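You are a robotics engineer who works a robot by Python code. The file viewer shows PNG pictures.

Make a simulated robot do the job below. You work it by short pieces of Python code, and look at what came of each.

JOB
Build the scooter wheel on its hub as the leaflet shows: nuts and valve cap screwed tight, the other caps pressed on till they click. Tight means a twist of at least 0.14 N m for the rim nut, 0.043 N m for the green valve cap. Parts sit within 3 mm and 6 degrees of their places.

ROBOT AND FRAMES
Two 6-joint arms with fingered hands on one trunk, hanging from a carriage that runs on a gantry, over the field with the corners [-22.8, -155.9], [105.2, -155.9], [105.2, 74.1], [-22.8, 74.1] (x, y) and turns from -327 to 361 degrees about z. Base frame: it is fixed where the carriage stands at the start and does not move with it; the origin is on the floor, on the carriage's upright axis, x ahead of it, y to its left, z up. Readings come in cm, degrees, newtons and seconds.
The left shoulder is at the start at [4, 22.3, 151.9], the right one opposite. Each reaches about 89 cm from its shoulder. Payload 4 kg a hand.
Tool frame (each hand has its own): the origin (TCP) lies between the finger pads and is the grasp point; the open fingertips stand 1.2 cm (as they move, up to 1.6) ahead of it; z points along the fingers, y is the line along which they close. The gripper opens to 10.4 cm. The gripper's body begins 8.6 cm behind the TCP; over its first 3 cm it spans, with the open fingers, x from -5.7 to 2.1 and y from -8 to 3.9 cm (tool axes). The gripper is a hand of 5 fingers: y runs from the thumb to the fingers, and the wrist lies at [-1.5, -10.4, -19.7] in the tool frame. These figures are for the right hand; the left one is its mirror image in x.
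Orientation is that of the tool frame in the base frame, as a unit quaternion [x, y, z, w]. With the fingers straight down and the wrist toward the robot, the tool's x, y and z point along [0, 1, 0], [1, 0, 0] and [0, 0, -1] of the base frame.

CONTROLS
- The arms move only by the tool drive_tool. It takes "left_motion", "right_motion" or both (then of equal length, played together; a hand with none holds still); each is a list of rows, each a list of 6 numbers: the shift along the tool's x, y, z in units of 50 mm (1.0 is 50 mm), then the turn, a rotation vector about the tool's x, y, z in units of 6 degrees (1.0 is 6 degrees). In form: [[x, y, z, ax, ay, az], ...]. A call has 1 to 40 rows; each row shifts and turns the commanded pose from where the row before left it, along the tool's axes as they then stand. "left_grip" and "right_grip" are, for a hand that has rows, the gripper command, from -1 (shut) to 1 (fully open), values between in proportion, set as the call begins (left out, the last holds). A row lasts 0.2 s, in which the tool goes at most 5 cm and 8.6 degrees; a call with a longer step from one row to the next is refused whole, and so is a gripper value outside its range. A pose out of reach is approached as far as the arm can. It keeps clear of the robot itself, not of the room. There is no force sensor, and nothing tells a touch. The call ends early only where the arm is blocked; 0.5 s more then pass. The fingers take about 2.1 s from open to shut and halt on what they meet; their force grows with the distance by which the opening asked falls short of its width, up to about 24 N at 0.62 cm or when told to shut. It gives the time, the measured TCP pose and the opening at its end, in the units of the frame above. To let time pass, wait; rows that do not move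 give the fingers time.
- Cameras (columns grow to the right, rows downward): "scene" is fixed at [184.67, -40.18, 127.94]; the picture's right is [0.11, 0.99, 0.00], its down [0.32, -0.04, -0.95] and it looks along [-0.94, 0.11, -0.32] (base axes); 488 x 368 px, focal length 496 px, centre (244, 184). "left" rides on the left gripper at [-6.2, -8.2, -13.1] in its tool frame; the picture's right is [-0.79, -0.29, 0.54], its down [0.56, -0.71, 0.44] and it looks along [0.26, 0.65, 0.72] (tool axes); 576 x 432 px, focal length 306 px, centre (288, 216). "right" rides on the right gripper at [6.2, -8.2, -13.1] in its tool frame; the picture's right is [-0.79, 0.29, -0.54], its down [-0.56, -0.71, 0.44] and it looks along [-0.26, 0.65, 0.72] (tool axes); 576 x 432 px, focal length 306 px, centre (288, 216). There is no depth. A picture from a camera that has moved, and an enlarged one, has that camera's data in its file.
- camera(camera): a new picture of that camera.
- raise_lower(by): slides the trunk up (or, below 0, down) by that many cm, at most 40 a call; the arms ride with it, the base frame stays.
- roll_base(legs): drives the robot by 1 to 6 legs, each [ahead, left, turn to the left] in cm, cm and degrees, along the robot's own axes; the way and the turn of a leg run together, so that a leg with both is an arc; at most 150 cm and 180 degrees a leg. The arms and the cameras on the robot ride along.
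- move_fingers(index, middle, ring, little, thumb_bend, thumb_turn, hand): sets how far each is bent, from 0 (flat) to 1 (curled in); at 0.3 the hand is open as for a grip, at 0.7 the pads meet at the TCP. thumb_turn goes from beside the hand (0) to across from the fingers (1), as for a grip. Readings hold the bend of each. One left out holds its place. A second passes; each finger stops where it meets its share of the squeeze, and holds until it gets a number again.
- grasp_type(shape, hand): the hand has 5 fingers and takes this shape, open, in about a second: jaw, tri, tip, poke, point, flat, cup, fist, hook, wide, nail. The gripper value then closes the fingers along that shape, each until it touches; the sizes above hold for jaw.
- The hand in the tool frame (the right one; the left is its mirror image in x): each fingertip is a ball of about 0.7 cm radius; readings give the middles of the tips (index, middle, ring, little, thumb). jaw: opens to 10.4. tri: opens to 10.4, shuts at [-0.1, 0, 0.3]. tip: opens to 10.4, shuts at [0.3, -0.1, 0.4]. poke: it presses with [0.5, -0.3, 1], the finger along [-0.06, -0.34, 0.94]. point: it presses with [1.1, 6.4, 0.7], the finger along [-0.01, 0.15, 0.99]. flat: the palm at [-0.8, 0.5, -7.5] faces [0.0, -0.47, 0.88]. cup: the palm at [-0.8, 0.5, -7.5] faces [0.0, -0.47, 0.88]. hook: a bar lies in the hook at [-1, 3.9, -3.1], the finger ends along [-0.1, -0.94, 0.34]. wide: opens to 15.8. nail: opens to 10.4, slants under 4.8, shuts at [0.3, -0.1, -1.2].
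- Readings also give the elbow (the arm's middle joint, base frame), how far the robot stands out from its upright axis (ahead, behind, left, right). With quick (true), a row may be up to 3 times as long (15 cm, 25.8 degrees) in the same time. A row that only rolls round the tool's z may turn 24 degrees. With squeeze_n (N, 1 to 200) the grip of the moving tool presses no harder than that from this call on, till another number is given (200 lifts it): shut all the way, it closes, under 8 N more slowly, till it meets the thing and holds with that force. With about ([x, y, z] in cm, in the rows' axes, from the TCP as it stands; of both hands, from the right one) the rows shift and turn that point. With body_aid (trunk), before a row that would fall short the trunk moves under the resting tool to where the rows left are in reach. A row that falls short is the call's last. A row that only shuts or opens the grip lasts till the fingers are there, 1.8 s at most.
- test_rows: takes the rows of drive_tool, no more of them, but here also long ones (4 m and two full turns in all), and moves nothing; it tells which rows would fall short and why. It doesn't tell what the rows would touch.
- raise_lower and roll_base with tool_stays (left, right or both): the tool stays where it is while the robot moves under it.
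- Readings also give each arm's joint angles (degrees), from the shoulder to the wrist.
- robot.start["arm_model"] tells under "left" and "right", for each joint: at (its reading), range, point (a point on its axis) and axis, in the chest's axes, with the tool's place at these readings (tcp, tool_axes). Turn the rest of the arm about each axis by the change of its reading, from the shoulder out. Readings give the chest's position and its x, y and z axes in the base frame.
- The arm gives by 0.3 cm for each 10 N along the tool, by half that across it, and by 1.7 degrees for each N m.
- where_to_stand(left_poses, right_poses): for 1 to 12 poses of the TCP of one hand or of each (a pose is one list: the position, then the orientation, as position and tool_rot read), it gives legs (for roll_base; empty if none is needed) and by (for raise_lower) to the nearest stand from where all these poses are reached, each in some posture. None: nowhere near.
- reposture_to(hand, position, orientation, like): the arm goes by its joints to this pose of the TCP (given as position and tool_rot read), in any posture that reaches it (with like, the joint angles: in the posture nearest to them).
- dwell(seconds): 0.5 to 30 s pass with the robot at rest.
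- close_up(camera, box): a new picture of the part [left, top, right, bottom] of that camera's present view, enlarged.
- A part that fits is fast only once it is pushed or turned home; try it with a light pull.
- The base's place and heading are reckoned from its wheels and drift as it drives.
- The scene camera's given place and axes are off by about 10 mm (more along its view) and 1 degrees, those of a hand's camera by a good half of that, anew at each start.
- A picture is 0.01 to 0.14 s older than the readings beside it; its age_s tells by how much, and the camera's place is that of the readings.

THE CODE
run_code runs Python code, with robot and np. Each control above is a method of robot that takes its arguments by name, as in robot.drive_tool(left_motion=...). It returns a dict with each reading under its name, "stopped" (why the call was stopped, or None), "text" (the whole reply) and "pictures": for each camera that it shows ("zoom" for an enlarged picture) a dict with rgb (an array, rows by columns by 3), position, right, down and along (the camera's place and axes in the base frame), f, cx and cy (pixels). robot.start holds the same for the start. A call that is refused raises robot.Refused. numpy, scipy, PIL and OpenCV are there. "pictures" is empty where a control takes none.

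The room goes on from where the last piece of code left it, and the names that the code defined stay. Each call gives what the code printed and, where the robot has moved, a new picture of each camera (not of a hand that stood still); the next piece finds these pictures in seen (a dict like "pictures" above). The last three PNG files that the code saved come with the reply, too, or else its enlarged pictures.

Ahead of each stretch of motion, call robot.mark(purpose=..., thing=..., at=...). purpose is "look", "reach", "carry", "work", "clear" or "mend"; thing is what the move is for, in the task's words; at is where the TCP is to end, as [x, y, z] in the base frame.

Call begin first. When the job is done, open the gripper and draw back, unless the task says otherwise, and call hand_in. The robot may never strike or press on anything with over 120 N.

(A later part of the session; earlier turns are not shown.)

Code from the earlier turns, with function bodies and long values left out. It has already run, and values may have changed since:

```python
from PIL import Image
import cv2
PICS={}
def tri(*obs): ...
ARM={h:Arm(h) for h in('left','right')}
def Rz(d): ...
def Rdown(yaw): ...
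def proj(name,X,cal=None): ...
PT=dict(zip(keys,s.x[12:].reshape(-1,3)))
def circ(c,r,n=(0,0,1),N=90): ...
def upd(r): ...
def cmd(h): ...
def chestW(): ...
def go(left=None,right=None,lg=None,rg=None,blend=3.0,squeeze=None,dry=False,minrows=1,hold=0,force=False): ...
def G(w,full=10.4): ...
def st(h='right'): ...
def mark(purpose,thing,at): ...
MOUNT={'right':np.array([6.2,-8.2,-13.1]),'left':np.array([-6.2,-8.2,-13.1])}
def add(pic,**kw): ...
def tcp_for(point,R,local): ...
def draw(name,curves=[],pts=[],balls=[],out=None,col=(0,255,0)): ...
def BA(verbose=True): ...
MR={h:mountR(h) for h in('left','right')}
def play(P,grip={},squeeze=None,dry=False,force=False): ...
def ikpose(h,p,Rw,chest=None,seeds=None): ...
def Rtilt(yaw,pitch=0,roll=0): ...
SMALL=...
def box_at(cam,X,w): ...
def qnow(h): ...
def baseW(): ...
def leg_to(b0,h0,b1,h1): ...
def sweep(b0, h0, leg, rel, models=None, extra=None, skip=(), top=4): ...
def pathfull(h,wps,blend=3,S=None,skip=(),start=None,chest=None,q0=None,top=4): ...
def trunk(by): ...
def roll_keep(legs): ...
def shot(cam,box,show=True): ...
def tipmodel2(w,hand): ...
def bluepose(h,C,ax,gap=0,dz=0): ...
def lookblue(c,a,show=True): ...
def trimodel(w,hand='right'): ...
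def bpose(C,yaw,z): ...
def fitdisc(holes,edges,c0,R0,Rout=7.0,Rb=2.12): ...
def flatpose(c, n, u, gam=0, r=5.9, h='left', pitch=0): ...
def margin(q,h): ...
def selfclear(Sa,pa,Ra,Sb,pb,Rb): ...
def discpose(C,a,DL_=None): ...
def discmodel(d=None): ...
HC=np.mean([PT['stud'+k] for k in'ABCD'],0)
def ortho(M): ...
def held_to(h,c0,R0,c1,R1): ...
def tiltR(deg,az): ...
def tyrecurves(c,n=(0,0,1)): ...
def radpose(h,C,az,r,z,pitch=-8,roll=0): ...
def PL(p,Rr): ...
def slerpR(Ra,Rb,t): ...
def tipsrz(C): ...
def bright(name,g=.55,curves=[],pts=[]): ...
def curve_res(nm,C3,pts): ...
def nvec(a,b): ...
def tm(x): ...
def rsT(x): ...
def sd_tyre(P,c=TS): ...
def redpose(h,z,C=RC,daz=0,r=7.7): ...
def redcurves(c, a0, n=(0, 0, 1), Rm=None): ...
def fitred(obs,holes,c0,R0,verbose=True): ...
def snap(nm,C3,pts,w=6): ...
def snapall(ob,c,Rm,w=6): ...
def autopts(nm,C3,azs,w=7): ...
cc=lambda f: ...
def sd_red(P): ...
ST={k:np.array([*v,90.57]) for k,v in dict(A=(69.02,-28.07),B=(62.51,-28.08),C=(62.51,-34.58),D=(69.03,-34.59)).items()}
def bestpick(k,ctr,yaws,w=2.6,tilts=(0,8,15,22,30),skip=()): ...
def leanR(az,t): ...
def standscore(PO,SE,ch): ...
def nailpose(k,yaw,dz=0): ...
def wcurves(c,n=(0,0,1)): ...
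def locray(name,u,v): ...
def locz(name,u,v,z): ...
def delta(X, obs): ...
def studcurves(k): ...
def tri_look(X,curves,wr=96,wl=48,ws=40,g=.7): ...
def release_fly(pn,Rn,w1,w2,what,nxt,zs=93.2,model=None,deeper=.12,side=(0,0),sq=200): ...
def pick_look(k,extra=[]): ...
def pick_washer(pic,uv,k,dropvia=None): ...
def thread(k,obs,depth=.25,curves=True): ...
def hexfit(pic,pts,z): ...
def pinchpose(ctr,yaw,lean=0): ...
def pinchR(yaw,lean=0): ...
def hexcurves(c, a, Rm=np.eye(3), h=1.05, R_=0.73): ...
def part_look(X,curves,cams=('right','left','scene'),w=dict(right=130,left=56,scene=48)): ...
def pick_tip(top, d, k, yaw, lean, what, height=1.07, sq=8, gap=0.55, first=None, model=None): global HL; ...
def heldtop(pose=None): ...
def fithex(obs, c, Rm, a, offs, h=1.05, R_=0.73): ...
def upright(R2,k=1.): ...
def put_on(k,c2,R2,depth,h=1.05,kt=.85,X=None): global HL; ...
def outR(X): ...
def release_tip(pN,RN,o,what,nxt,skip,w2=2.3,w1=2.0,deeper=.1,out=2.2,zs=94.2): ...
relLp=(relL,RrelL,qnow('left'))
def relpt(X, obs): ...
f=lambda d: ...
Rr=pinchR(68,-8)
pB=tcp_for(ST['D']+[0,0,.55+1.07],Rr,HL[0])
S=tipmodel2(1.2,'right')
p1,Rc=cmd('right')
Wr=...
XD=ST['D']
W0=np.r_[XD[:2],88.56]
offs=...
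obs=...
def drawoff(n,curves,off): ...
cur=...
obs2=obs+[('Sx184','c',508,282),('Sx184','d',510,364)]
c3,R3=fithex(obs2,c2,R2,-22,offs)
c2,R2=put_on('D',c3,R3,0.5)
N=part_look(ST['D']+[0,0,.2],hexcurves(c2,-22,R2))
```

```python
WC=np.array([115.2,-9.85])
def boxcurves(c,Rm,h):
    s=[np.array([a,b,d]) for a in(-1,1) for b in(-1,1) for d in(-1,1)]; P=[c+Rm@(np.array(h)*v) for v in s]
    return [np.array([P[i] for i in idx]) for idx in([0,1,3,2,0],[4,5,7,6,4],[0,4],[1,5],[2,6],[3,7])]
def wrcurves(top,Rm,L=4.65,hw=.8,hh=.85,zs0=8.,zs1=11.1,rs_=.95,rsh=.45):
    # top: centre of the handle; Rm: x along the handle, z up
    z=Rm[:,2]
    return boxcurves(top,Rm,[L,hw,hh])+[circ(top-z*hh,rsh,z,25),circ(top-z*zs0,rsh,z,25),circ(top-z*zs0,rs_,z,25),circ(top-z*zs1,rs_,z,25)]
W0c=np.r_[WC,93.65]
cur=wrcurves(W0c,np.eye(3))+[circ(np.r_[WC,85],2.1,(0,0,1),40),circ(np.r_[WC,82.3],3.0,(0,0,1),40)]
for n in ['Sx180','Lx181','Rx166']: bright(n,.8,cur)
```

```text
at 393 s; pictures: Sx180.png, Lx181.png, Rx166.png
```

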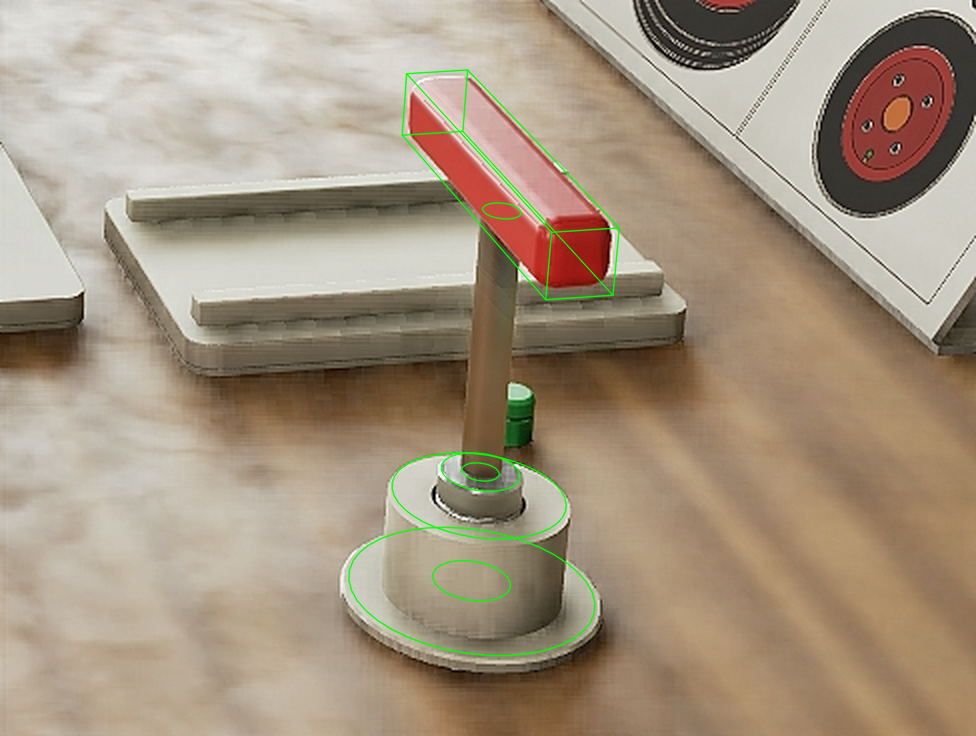

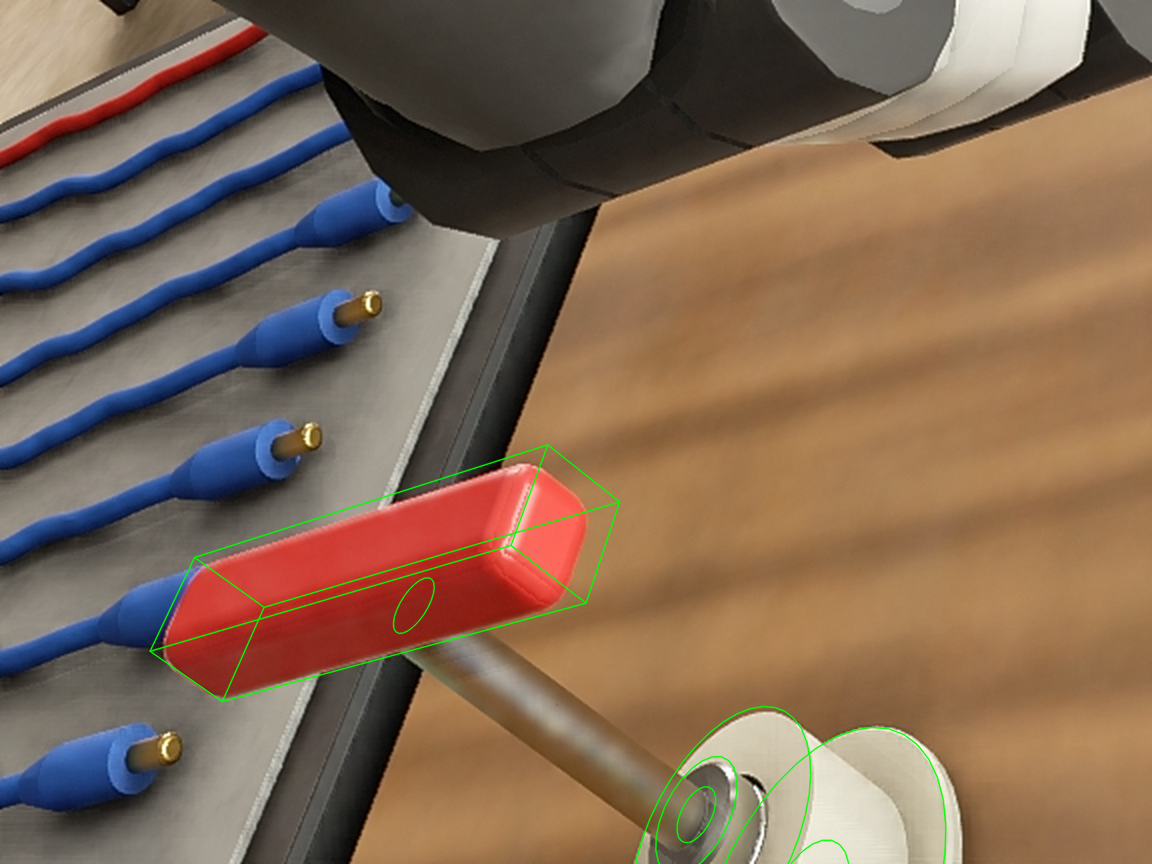

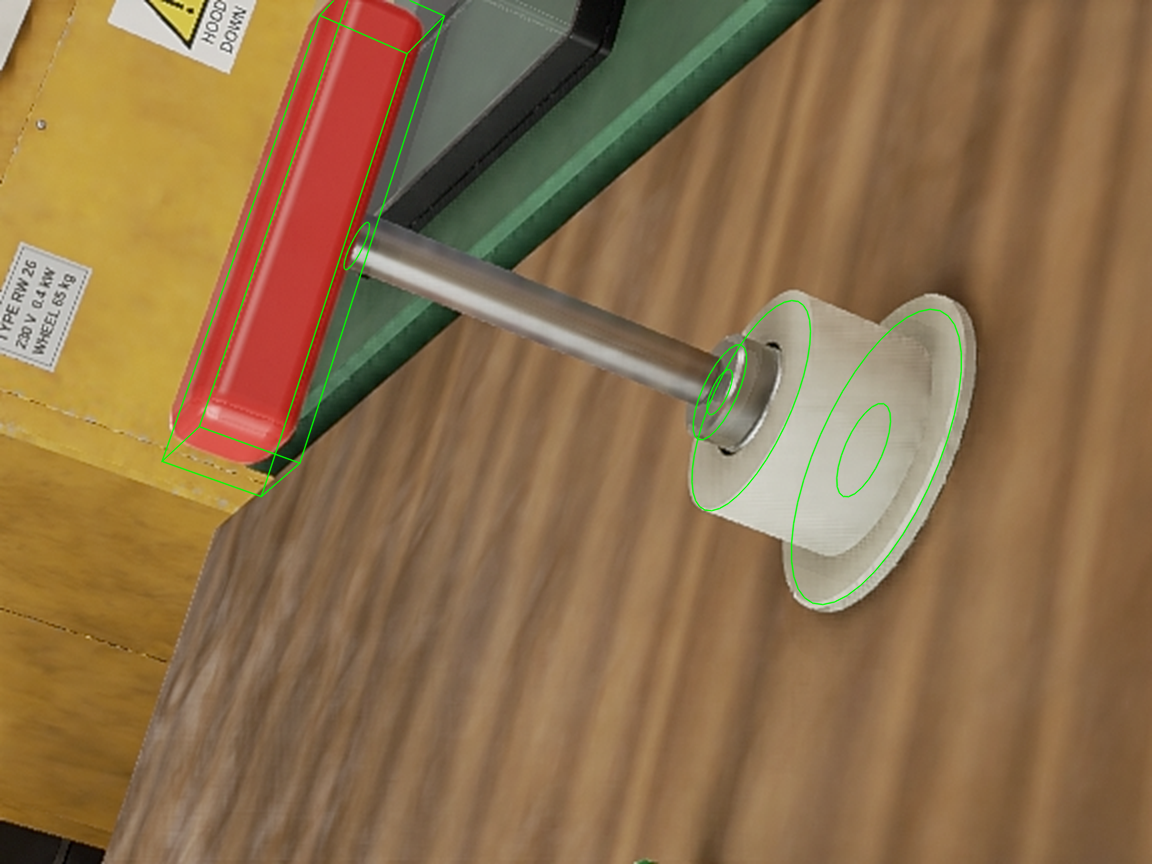

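```python
import time
print(ARM['right'].rng)
def yawrange(P,ch,pitch=0,q0=None,y0=0,step=15,m0=5,loc=(0,0,0),h='right'):
    c=np.array(ch[:3],float);C=Rz(ch[3]); a=ARM[h]
    def f(y,q):
        Rr=Rtilt(ch[3]+y,pitch); q,e=a.ik(C.T@(tcp_for(P,Rr,loc)-c),C.T@Rr,q,25); return q,(e<.05 and margin(q,h)>m0 and q[2]<142)
    q,ok=f(y0,np.array([0,15,90,0,-50,0.]) if q0 is None else q0); q,ok=f(y0,q)
    if not ok: return None
    out=[]
    for sg in(-1,1):
        y=y0;qq=q
        while abs(y)<220:
            q2,ok=f(y+sg*step,qq)
            if not ok or np.abs(q2-qq).max()>step*3: break
            y+=sg*step;qq=q2
        out.append(y)
    return out
t=time.time()
for pitch in (0,-10,-20):
  for ch in [(46.4,3.2,151,0),(46.4,3.2,160,0),(40,-5,158,0),(35,-5,155,0)]:
    print(pitch,ch,[yawrange(np.r_[ST[k][:2],100],ch,pitch) for k in 'ABCD'])
print(time.time()-t)
```

```text
[[ -66.  170.]
 [ -23.  147.]
 [   2.  144.]
 [-164.  164.]
 [-115.  115.]
 [-172.  172.]]
0 (46.4, 3.2, 151, 0) [[-30, 120], [-30, 0], None, [-105, 135]]
0 (46.4, 3.2, 160, 0) [[-45, 120], [-45, 135], [-135, 135], [-135, 135]]
0 (40, -5, 158, 0) [None, None, [-30, 120], [-30, 120]]
0 (35, -5, 155, 0) [None, None, [-30, 120], [-30, 105]]
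-10 (46.4, 3.2, 151, 0) [[-30, 120], None, None, [-120, 0]]
-10 (46.4, 3.2, 160, 0) [[0, 120], None, None, None]
-10 (40, -5, 158, 0) [None, None, [-30, 120], [-30, 105]]
-10 (35, -5, 155, 0) [None, None, [-30, 105], [-30, 105]]
-20 (46.4, 3.2, 151, 0) [None, None, None, [-75, 0]]
-20 (46.4, 3.2, 160, 0) [None, None, None, None]
-20 (40, -5, 158, 0) [None, None, None, None]
-20 (35, -5, 155, 0) [None, None, None, [-30, 105]]
1.2718725204467773
at 393 s; pictures: none, as the robot has not moved
```

```python
t=time.time()
for dz in (-40,-46,-52,-58):
    print('dz',dz)
    for x in (10,16,22,28,34,40,46):
        row=[]
        for y in (-58,-52,-46,-40,-34,-28,-22):
            best=None
            for y0,q0 in ((0,None),(90,np.array([0,15,90,60,-60,-60.])),(-90,np.array([0,15,90,-60,-60,60.]))):
                r=yawrange(np.array([x,y,150+dz]),(0,0,150,0),0,q0,y0,step=15)
                if r and (best is None or r[1]-r[0]>best[1]-best[0]): best=r
            row.append('%4d..%-4d'%tuple(best) if best else '    --    ')
        print(x,' '.join(row))
print(time.time()-t)
```

```text
dz -40
10     --         --         --         --         --         --         --    
16     --         --         --         --         --         --         --    
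22     --         --      -90..-90      --         --         --         --    
28   90..120   -90..-90      --         --         --       60..105    90..90  
34   60..105    75..105    75..105    75..105   -60..30    -15..105    30..90  
40   30..90    -90..-30    45..90    -75..105   -90..90    -15..90       --    
46 -120..75   -105..90    -90..90    -90..90    -90..90    -15..75       --    
dz -46
10     --         --         --     -105..-90      --         --         --    
16     --         --     -105..-75  -105..-60      --       90..120      --    
22   90..150  -105..-90  -105..-60  -105..-30   -60..0     -15..120    75..105 
28   60..120    75..120   -90..-30   -90..0     -60..120   -15..105    30..90  
34   30..105  -105..-30   -90..0     -90..105   -75..105   -15..105    30..90  
40 -120..90   -105..90   -105..105  -105..105  -105..105   -15..90     15..90  
46 -150..60   -120..105  -105..90   -105..90   -105..90    -15..90     15..90  
dz -52
10     --         --     -135..-90  -120..-75      --       90..135    60..120 
16   75..165    90..180    90..165  -120..-45    75..135   -15..120    30..105 
22   45..135    60..135  -120..-30  -120..15    -60..120   -15..120    30..105 
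28 -135..-30  -120..-15  -120..120  -105..120   -75..120   -15..105    15..105 
34 -135..105  -120..105  -120..105  -105..105  -120..105   -15..105    15..105 
40 -165..75   -135..105  -120..105  -120..105  -120..105   -15..105    15..105 
46 -135..45   -150..75   -150..105  -135..105  -120..105   -30..105    15..105 
dz -58
10   45..150    60..165    75..165  -150..-45    60..150    45..135    15..120 
16   30..150    45..165  -135..-15  -135..150   -90..135   -15..120    15..120 
22 -165..-30  -150..-15  -135..135  -135..135  -135..120   -15..120    15..120 
28 -180..0    -150..135  -135..120  -135..120  -135..120   -15..120    15..105 
34 -180..75   -165..135  -135..120  -135..120  -135..120   -30..120    15..105 
40 -135..45   -165..75   -165..135  -150..120  -135..120   -30..120    15..120 
46 -105..30   -120..45   -135..75   -150..105  -165..135   -30..165    15..165 
16.1900155544281
at 393 s; pictures: none, as the robot has not moved
```

```python
W0c=np.array([115.25,-9.87,93.65])
def jawmodel(w):
    S=tipmodel2(w,'right'); S.pop('curl',None)
    S['middle']=S['index']+[-1.9,0,0,0]; S['ring']=S['index']+[-3.8,0,-.35,0]; S['little']=S['index']+[-5.8,0,-1.7,0]
    return S
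chW=(70,-5,158,20); Rw=Rdown(90)
for ch in [(70,-5,158,20),(72,-3,158,15),(70,0,158,15),(68,-6,158,25),(74,2,158,10)]:
    print(ch,[ (e,q.tolist(),round(margin(q,'right'))) for e,q in [ikpose('right',W0c+[0,0,dz],Rw,ch) for dz in (0,10)]])
b0,h0=baseW(); print(b0,h0,qnow('left'))
```

```text
(70, -5, 158, 20) [(0.0, [3.0, 4.0, 80.0, 41.0, -73.0, -79.0], 40), (0.0, [0.0, 5.0, 101.0, 40.0, -87.0, -66.0], 28)]
(72, -3, 158, 15) [(0.0, [3.0, 1.0, 80.0, 38.0, -76.0, -82.0], 32), (0.0, [0.0, 2.0, 102.0, 37.0, -90.0, -71.0], 25)]
(70, 0, 158, 15) [(0.0, [6.0, 6.0, 77.0, 43.0, -76.0, -84.0], 39), (0.0, [2.0, 8.0, 99.0, 43.0, -89.0, -71.0], 26)]
(68, -6, 158, 25) [(0.0, [3.0, 8.0, 80.0, 44.0, -70.0, -76.0], 45), (0.0, [-1.0, 11.0, 101.0, 44.0, -83.0, -62.0], 32)]
(74, 2, 158, 10) [(0.0, [2.0, 3.0, 81.0, 40.0, -79.0, -86.0], 36), (0.0, [-1.0, 4.0, 103.0, 40.0, -93.0, -74.0], 22)]
[ 54.84 -20.27 151.98] 7.856392649099167 [ -5.5  20.6 130.6  82.3 -87.1 -52.1]
at 393 s; pictures: none, as the robot has not moved
```

```python
chW=(70,0,158,15); pW=W0c+[0,0,7]
Cw=Rz(chW[3]); relR=(Cw.T@(pW-np.array(chW[:3])),Cw.T@Rw,ikpose('right',pW,Rw,chW)[1])
leg=leg_to(b0,h0,chW,chW[3]); print(leg,relR[0])
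print(sweep(np.r_[b0[:2],158],h0,leg,{'left':relLp,'right':relR},models={'right':jawmodel(4.5),'left':trimodel(2.9,'left')},top=6))
pL=np.array(chW[:3])+Cw@relLp[0]; RL=Cw@relLp[1]; c=pL+RL@MOUNT['left']; Y=(RL@MR['left']).T@(W0c-c); print('left view of wrench',288+306*Y[0]/Y[2],216+306*Y[1]/Y[2],Y[2])
pc,Rc=cmd('right')
mark('clear','nut',pc+[0,0,6]); play({'right':[(pc+[0,0,-.1],Rc)]*4},{'right':G(2.0)},squeeze=200); st('right')
trunk(6)
SMALL['nD']=(ST['D'][:2],.75,90.1)
a=shot('right',box_at('right',np.r_[HC[:2],90],200))
b=shot('scene',box_at('scene',np.r_[HC[:2],90],48))
```

```text
[18.89, 16.88, 7.14] [ 41.15 -21.25 -57.35]
[(5.04, 'right', 'index', 'wrench'), (5.04, 'right', 'middle', 'wrench'), (5.39, 'right', 'ring', 'wrench'), (5.4, 'right', 'thumb', 'wrench'), (9.68, 'right', 'forearm', 'cabinet'), (10.92, 'left', 'forearm', 'leaflet')]
left view of wrench 369.5947367637521 281.30483833654915 57.377442557960386
right t 394.6 pos [ 69.6  -34.69  91.13] err [0.12 0.2  0.08] roterr [0.14 0.12 0.06] w 1.91 bend [0.63, 0.96, 0.97, 0.98, 0.63, 1.0] 
  tips [[0.66, 1.59, 0.4], [-0.96, -0.36, -5.09], [-2.65, -0.61, -5.91], [-4.17, -0.86, -6.53], [-0.01, -1.69, 0.31]] q [-53.2, -6.7, 0.0, 119.8, 37.7, -41.0, -77.6]
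trunk [54.87, -20.24, 157.79] [-75.2, 4.8]
at 396 s; pictures: scene, right, left, Rx188.png, Sx189.png
```

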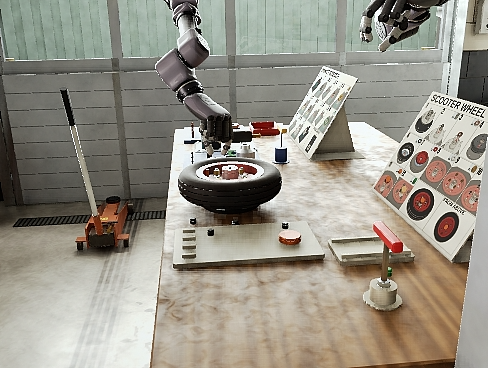

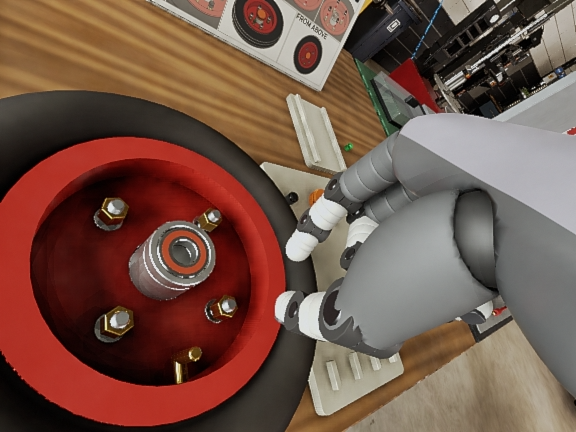

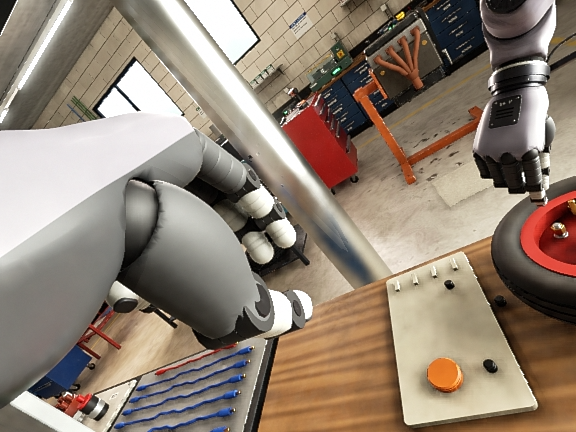

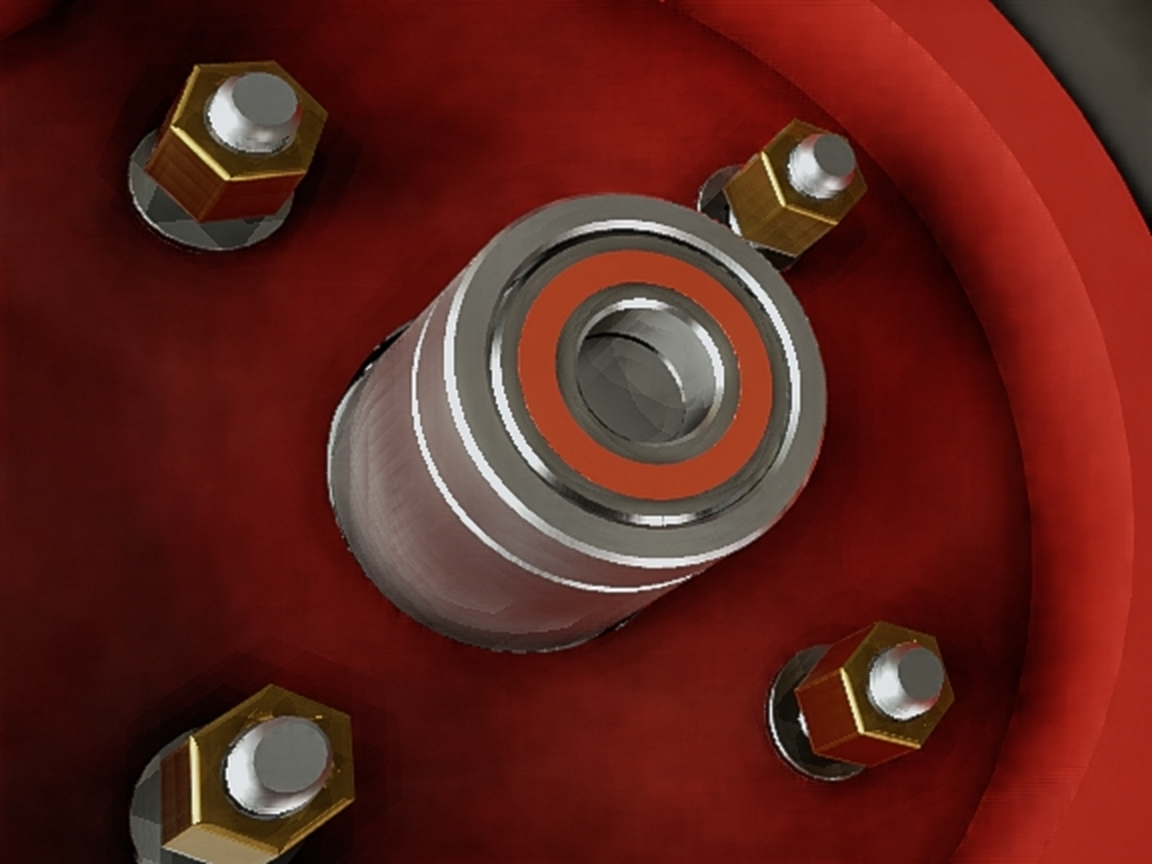

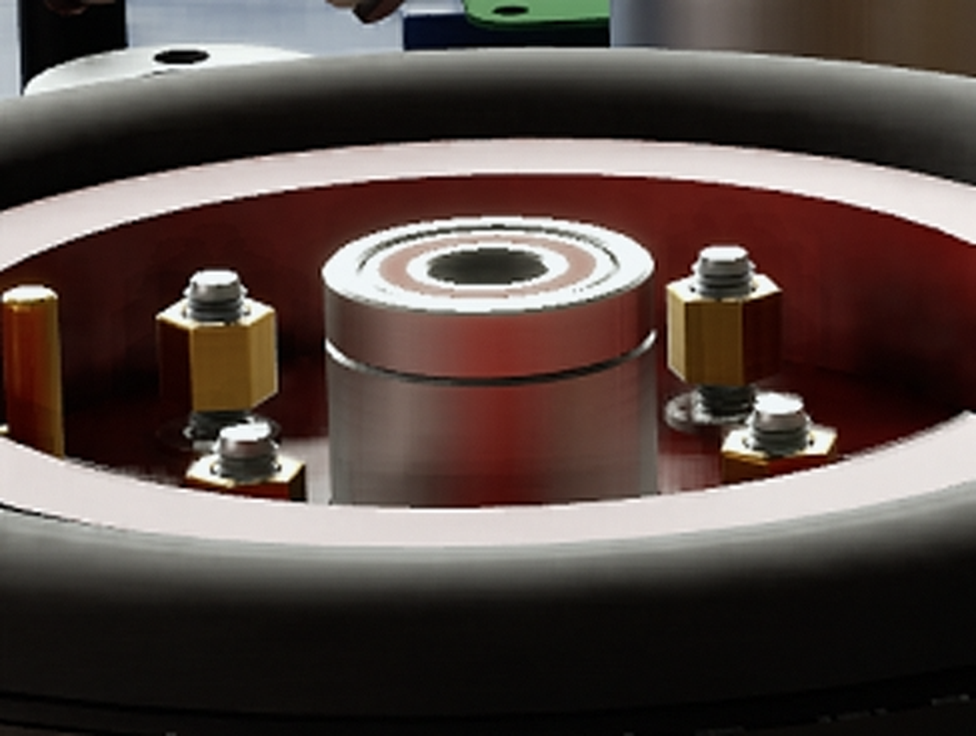

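```python
NA={}
for k,P in dict(B=[(194,64),(277,61),(326,114),(307,174),(226,180),(171,124)],A=[(795,120),(848,138),(866,189),(836,224),(778,206),(762,152)],D=[(878,621),(935,637),(954,693),(919,748),(863,734),(843,672)],C=[(272,684),(350,713),(353,798),(277,850),(196,822),(193,735)]).items():
    print(k,end=' '); NA[k]=hexfit('Rx188',P,90.05)[1]
c,C=chestW(); p1=c+C@relR[0]; R1=C@relR[1]; pc,Rc=cmd('right')
Wr=[(pc+[5,0,3],slerpR(Rc,R1,.2),3),(p1,R1,4.5)]
pathfull('right',Wr,4,tipmodel2(2,'right'))
mark('reach','wrench',W0c)
go(right=Wr,blend=4)
upd(robot.grasp_type(shape='jaw',hand='right')); st('right')
b0,h0=baseW(); leg=leg_to(b0,h0,chW,chW[3]); print(leg)
roll_keep([leg]); print(baseW()); st('right')
```

```text
B Rx188 centre [ 62.61 -27.92  90.05] R [0.77 0.77 0.74 0.77 0.76 0.74] corner az 10.9 flat normal 40.9
A Rx188 centre [ 69.17 -27.91  90.05] R [0.74 0.79 0.75 0.76 0.81 0.75] corner az -16.4 flat normal 13.6
D Rx188 centre [ 69.2  -34.48  90.05] R [0.76 0.76 0.74 0.76 0.76 0.74] corner az -18.4 flat normal 11.6
C Rx188 centre [ 62.62 -34.46  90.05] R [0.74 0.76 0.75 0.73 0.74 0.74] corner az -29.7 flat normal 0.3
right rows 10 ikerr 0 qmin [-53.  -6.  93.  33. -85. -77.] qmax [  2.   7. 124.  43. -41. -67.] [(4.99, 'index', 'post'), (5.14, 'thumb', 'valve'), (5.38, 'thumb', 'red'), (6.2, 'index', 'red')]
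right t 399.2 pos [ 98.65 -35.28 100.48] err [-0.05  0.22  0.04] roterr [ 0.22 -0.13 -0.07] w 10.07 bend [0.31, 0.33, 0.36, 0.41, 0.31, 0.98] 
  tips [[1.19, 5.64, 0.27], [-1.03, 5.48, 0.49], [-2.98, 5.07, 0.23], [-5.31, 4.6, -1.44], [0.03, -5.83, 0.23]] q [2.5, 6.6, 0.0, 92.9, 42.4, -85.0, -74.4]
[18.86, 16.79, 7.14]
base [69.72, 0.15, 14.9] chest [69.47, -0.08, 157.83]
(array([ 69.75,   0.19, 157.83]), np.float64(14.991955469605227))
right t 401.3 pos [114.92  -9.43 100.38] err [ 0.06  0.23 -0.06] roterr [ 0.22 -0.   -0.1 ] w 10.39 bend [0.3, 0.3, 0.3, 0.3, 0.3, 0.97] 
  tips [[1.15, 5.83, 0.33], [-1.05, 5.9, 0.43], [-3.09, 5.84, 0.0], [-5.52, 5.38, -1.8], [-0.06, -5.91, 0.19]] q [2.5, 6.6, 0.0, 92.9, 42.4, -85.0, -74.4]
at 401 s; pictures: scene, right, left
```

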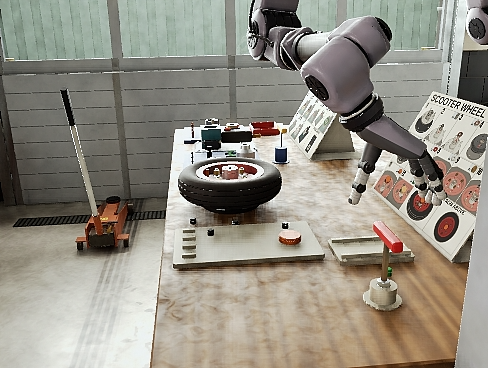

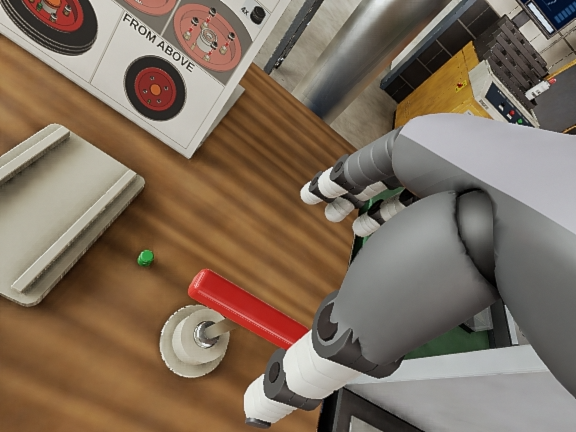

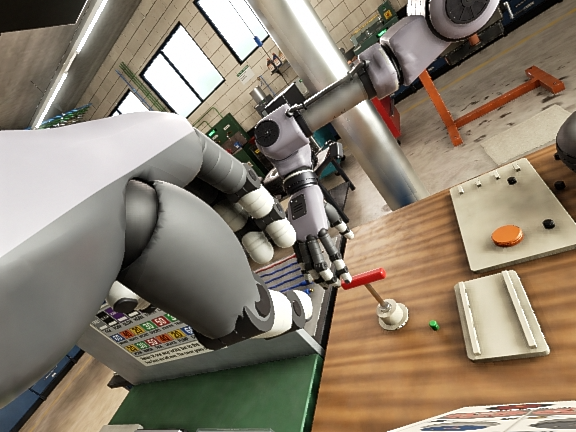

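```python
print({k:v.round(1).tolist() for k,v in PT.items() if v[0]>84})
cur=wrcurves(W0c,np.eye(3),L=4.5,hh=.8,rs_=1.02,rsh=.5)[:-1]+[circ(np.r_[W0c[:2],85],2.15,(0,0,1),40),circ(np.array([107.28,-5.56,83.35]),.55,(0,0,1),25)]
a=shot('right',[110,230,330,395],False); bright(a,.8,cur)
b=shot('left',[330,240,460,338],False); bright(b,.8,cur)
c=shot('left',[440,150,576,252],False); draw(c,pts=[v for k,v in PT.items() if v[0]>75])
print(a,b,c)
```

```text
{'nut3': [87.6, -27.6, 84.1], 'nut4': [93.3, -47.0, 83.8], 'cap4': [86.8, -37.4, 84.2], 'spacer': [90.4, -32.3, 85.6], 'washer2': [90.5, -41.4, 83.1], 'valve': [85.3, -5.7, 85.4], 'green': [107.3, -5.6, 83.3], 'bluec': [97.6, -6.4, 85.0], 'washer3': [94.5, -26.5, 83.1], 'washer4': [95.5, -32.7, 83.1], 'rib1': [85.1, -40.8, 83.8], 'rib2': [89.1, -40.8, 83.8], 'rib3': [93.1, -40.8, 83.7], 'rib4': [97.1, -40.8, 83.7], 'rib2b': [89.1, -43.5, 83.7], 'rib3b': [93.1, -43.6, 83.7], 'rib4b': [97.1, -43.5, 83.7], 'wstand': [115.3, -9.9, 84.9], 'w1t': [89.4, -32.8, 83.1], 'cap1t': [85.5, -20.9, 84.3], 'oranget': [91.8, -21.1, 84.3], 'bA': [101.1, -2.6, 84.0], 'bB': [94.5, -2.6, 84.0], 'bC': [94.5, -9.1, 84.0], 'bD': [101.0, -9.1, 84.0], 'c0': [99.4, -2.6, 84.0], 'c1': [93.0, -3.9, 84.0], 'c2': [94.3, -10.3, 84.0], 'c3': [100.7, -9.0, 84.0]}
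Rx190 Lx191 Lx192
at 401 s; pictures: Rx190.png, Lx191.png, Lx192.png
```

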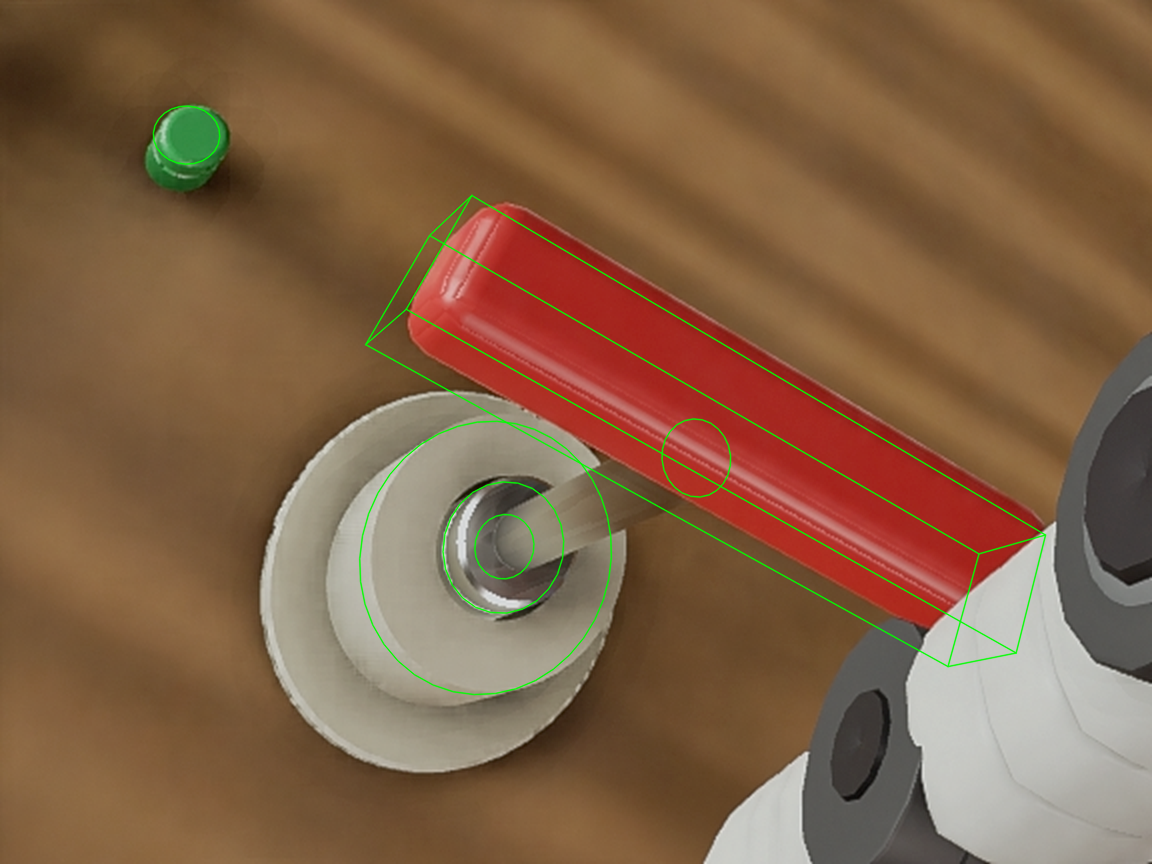

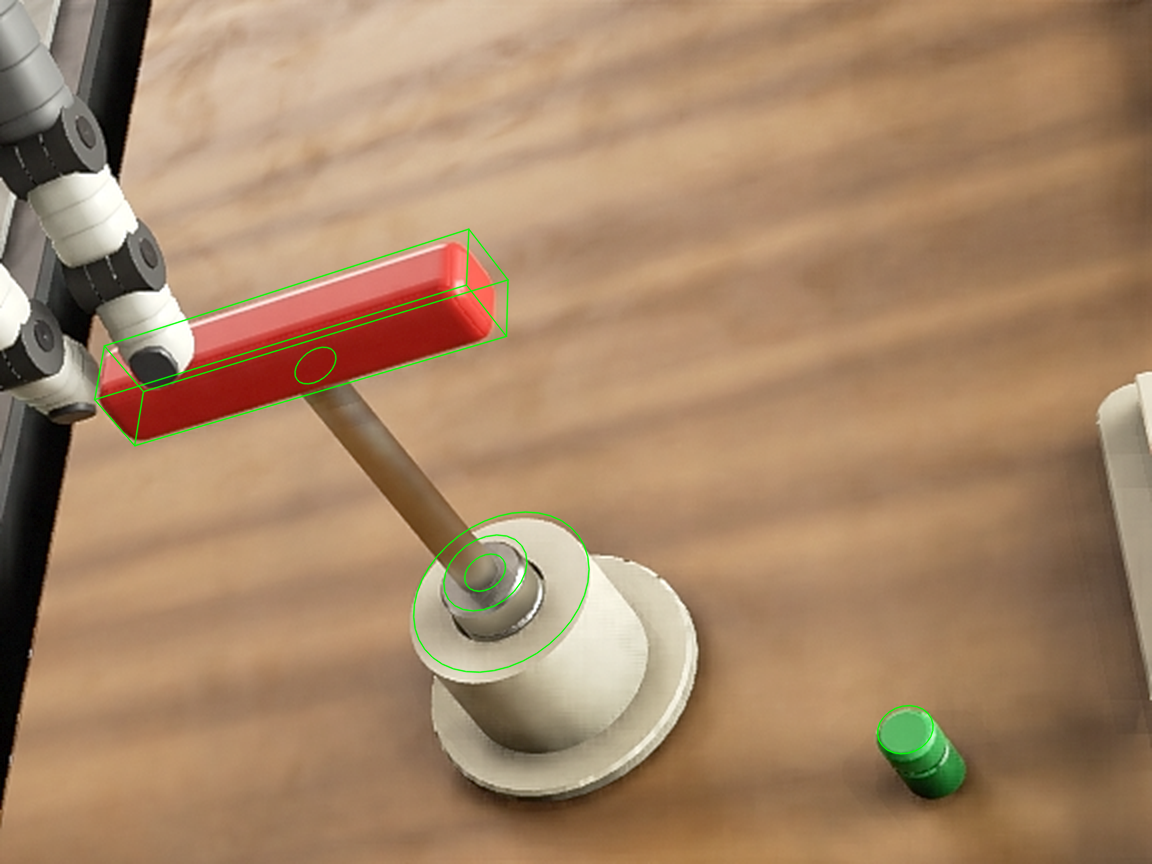

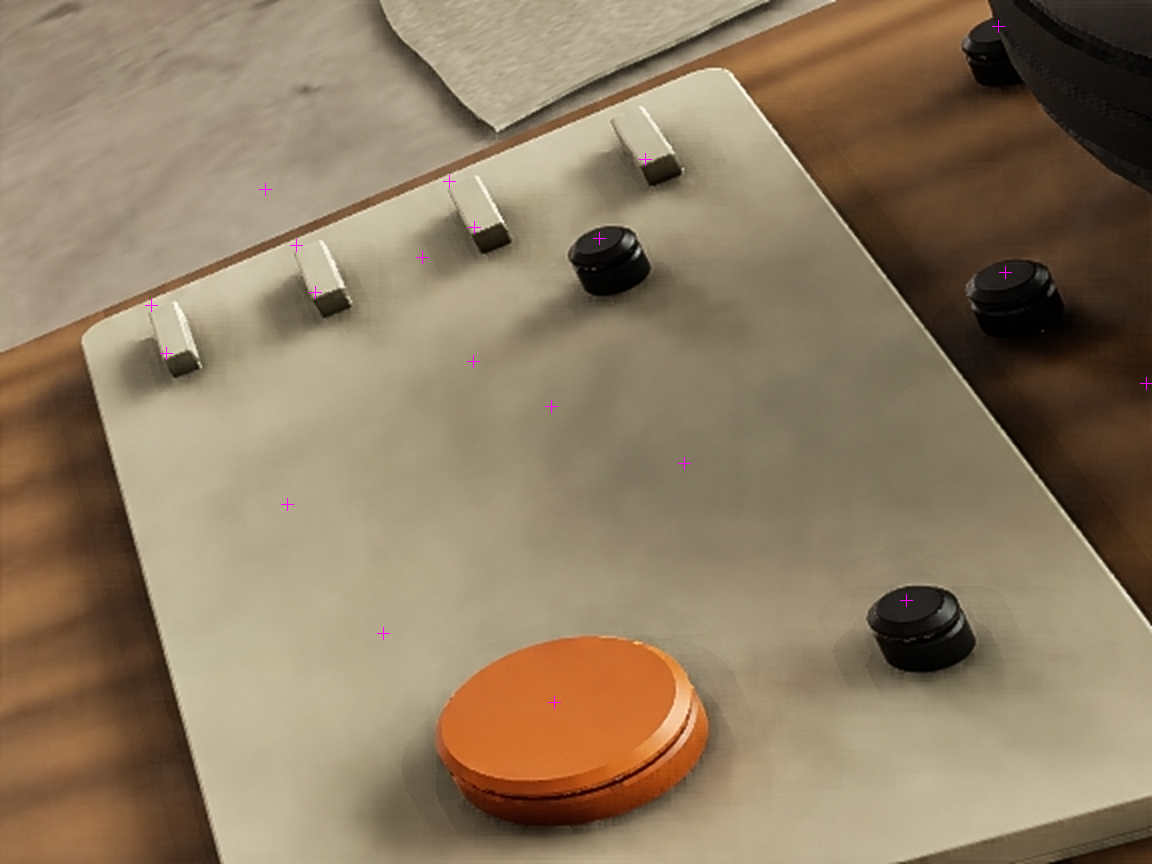

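```python
add('Rx190',green=(193,134),wstand=(497,550)); add('Lx191',green=(907,733),wstand=(502,599)); add('Lx192',cap4=(604,242),cap1t=(914,605),oranget=(560,708),cap2=(1008,278))
BA(); print(PT['wstand'],PT['green'])
# the handle, from its two rounded ends in three views
x,e=tri(('Rx190',452,268),('Lx191',476,291),('Lx181',546,530)); print(x,e)
W0c=np.r_[PT['wstand'][:2],93.62]
cur=wrcurves(W0c,np.eye(3),L=4.5,hh=.8,rs_=1.02,rsh=.5)[:-1]+[circ(np.r_[W0c[:2],85],2.15,(0,0,1),40)]
for n in ('Rx190','Lx191','Sx180'): bright(n,.8,cur)
```

```text
tip b2 [-0.05, -2.72, 0.27] [ 0.11 -0.1 ]
rms 0.548928894630618
scene [-0.01  0.35 -0.64 -0.21 -0.47  0.91] +- [0.28 0.1  0.17 0.05 0.1  0.06]
right [-0.71  0.19  0.29 -0.02 -0.03  0.04] +- [0.03 0.03 0.03 0.05 0.05 0.05]
left [ 0.09  0.52 -0.25  0.3   0.48  0.19] +- [0.05 0.04 0.05 0.07 0.07 0.07]
stand 16 [ 0.14  0.17  0.   -0.01] +- [0.13 0.19 0.02 0.23]
stand 17 [0.11 0.05 0.   0.05] +- [0.15 0.15 0.02 0.16]
('left', 379.4) [ 0.   -0.01  0.   -0.    0.    0.  ]
('right', 379.4) [-0.    0.01  0.01  0.01  0.01 -0.  ]
('left', 401.3) [ 0.02  0.01  0.01 -0.03 -0.02  0.  ]
('right', 401.3) [-0.02 -0.01 -0.01 -0.03  0.02  0.04]
[115.27  -9.85  84.93] [107.27  -5.61  83.33]
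[110.99  -9.79  93.72] [0.03, 0.01, 0.04]
at 401 s; pictures: Rx190.png, Lx191.png, Sx180.png
```

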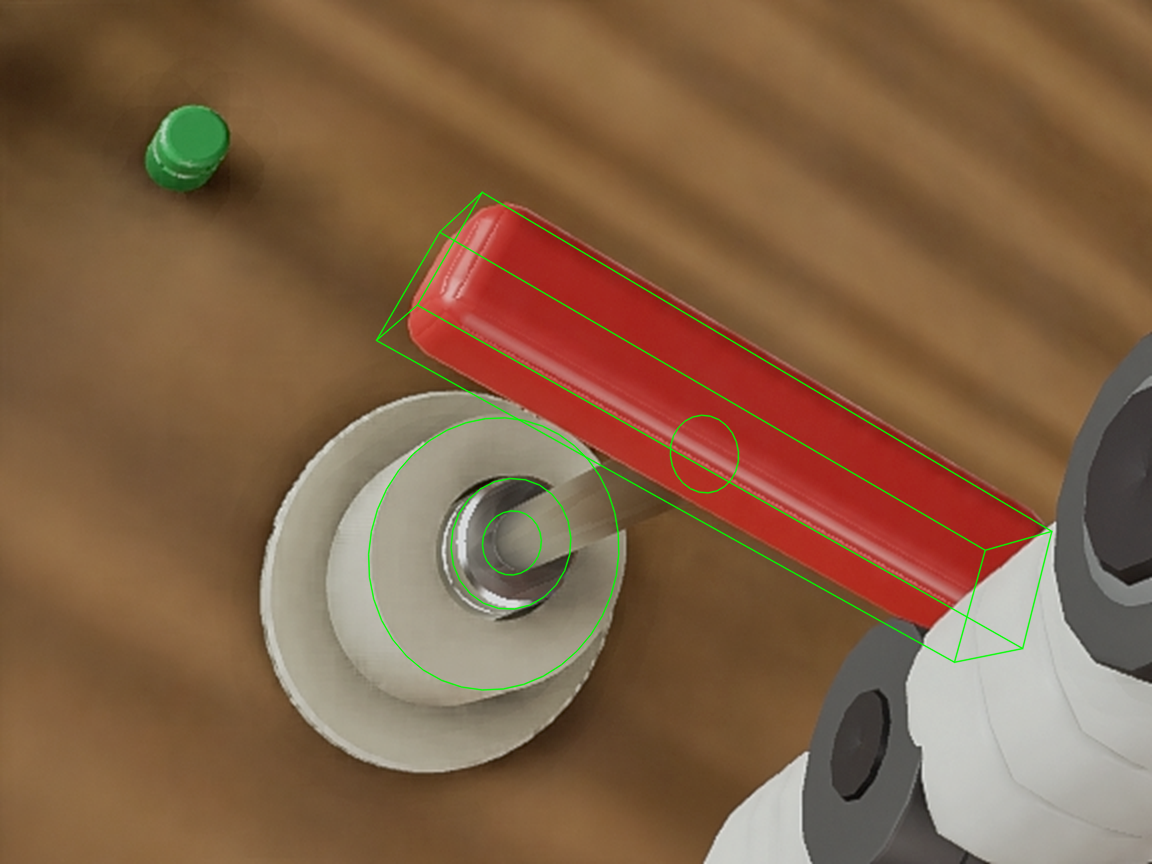

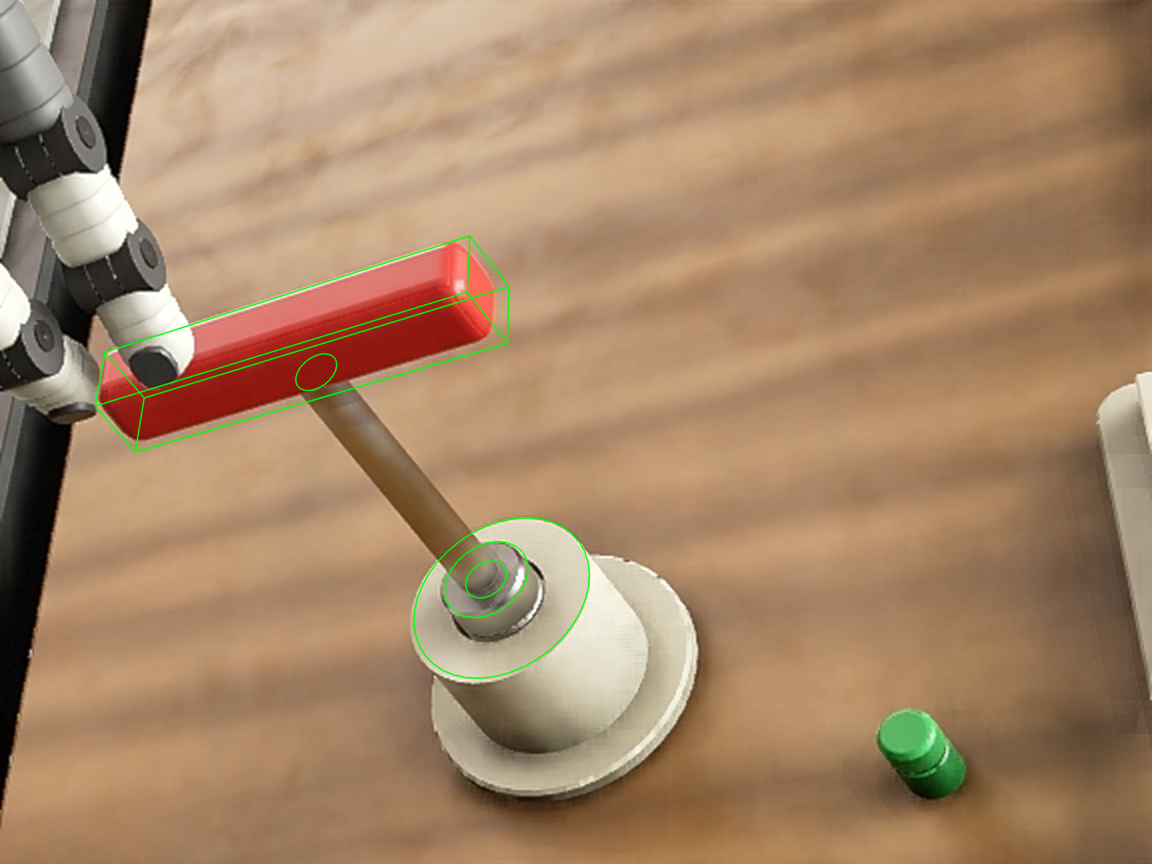

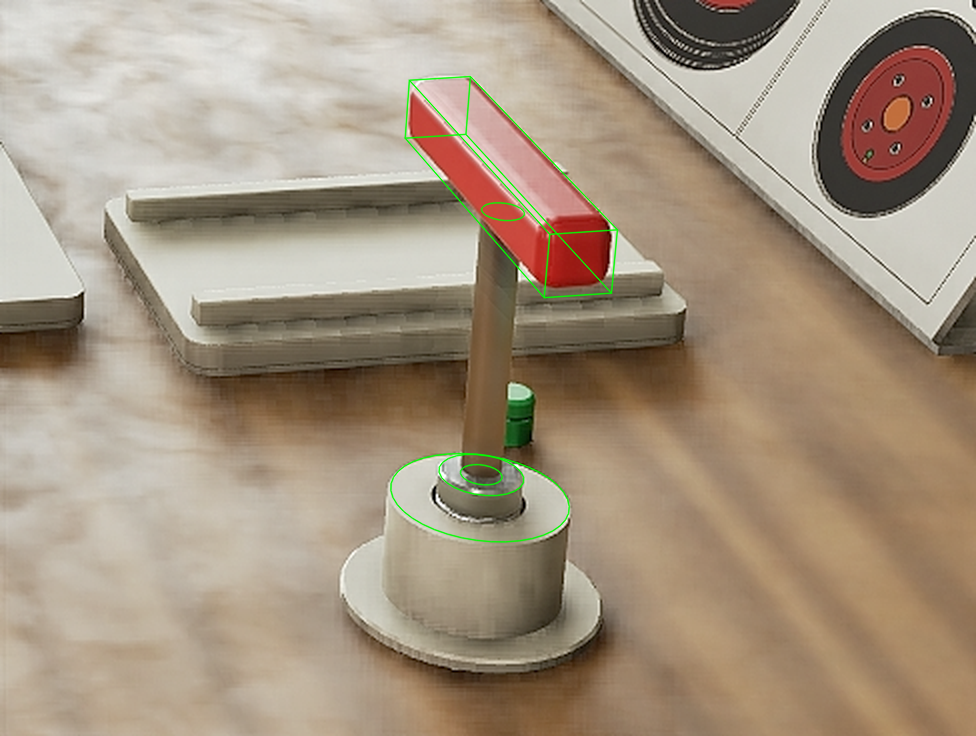

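```python
W0c=np.array([115.3,-9.85,93.68]); GL=np.array([-.5,-.05,.25])
pG=tcp_for(W0c,Rw,GL); mark('reach','wrench',pG)
Wr=[(pG+[0,0,3],Rw,1.2),(pG,Rw,.8)]
pathfull('right',Wr,1.5,jawmodel(3.2))
go(right=Wr,blend=1.5,rg=G(3.2),hold=1); st('right')
cur=wrcurves(W0c,np.eye(3),L=4.35,hh=.8,rs_=1.02,rsh=.5)[:-1]
N=part_look(W0c,cur,w=dict(right=220,left=90,scene=70))
```

```text
right rows 7 ikerr 0 qmin [  2.   6.  78.  42. -85. -83.] qmax [  5.   7.  93.  43. -76. -74.] [(0.47, 'thumb', 'wrench'), (0.5, 'index', 'wrench'), (0.5, 'middle', 'wrench')]
right t 403.9 pos [114.93  -9.71  93.84] err [ 0.13  0.09 -0.09] roterr [ 0.23  0.   -0.18] w 3.19 bend [0.58, 0.57, 0.58, 0.58, 0.57, 1.0] 
  tips [[0.77, 2.32, 0.35], [-1.06, 2.29, 0.4], [-2.84, 2.39, -0.01], [-4.84, 2.41, -1.13], [0.0, -2.47, 0.22]] q [5.3, 5.7, 0.0, 77.7, 43.0, -76.0, -83.1]
['Rx193', 'Lx194', 'Sx195'] [[585.0, 434.0], [562.0, 457.0], [497.0, 373.0]]
at 404 s; pictures: scene, right, Rx193.png, Lx194.png, Sx195.png
```

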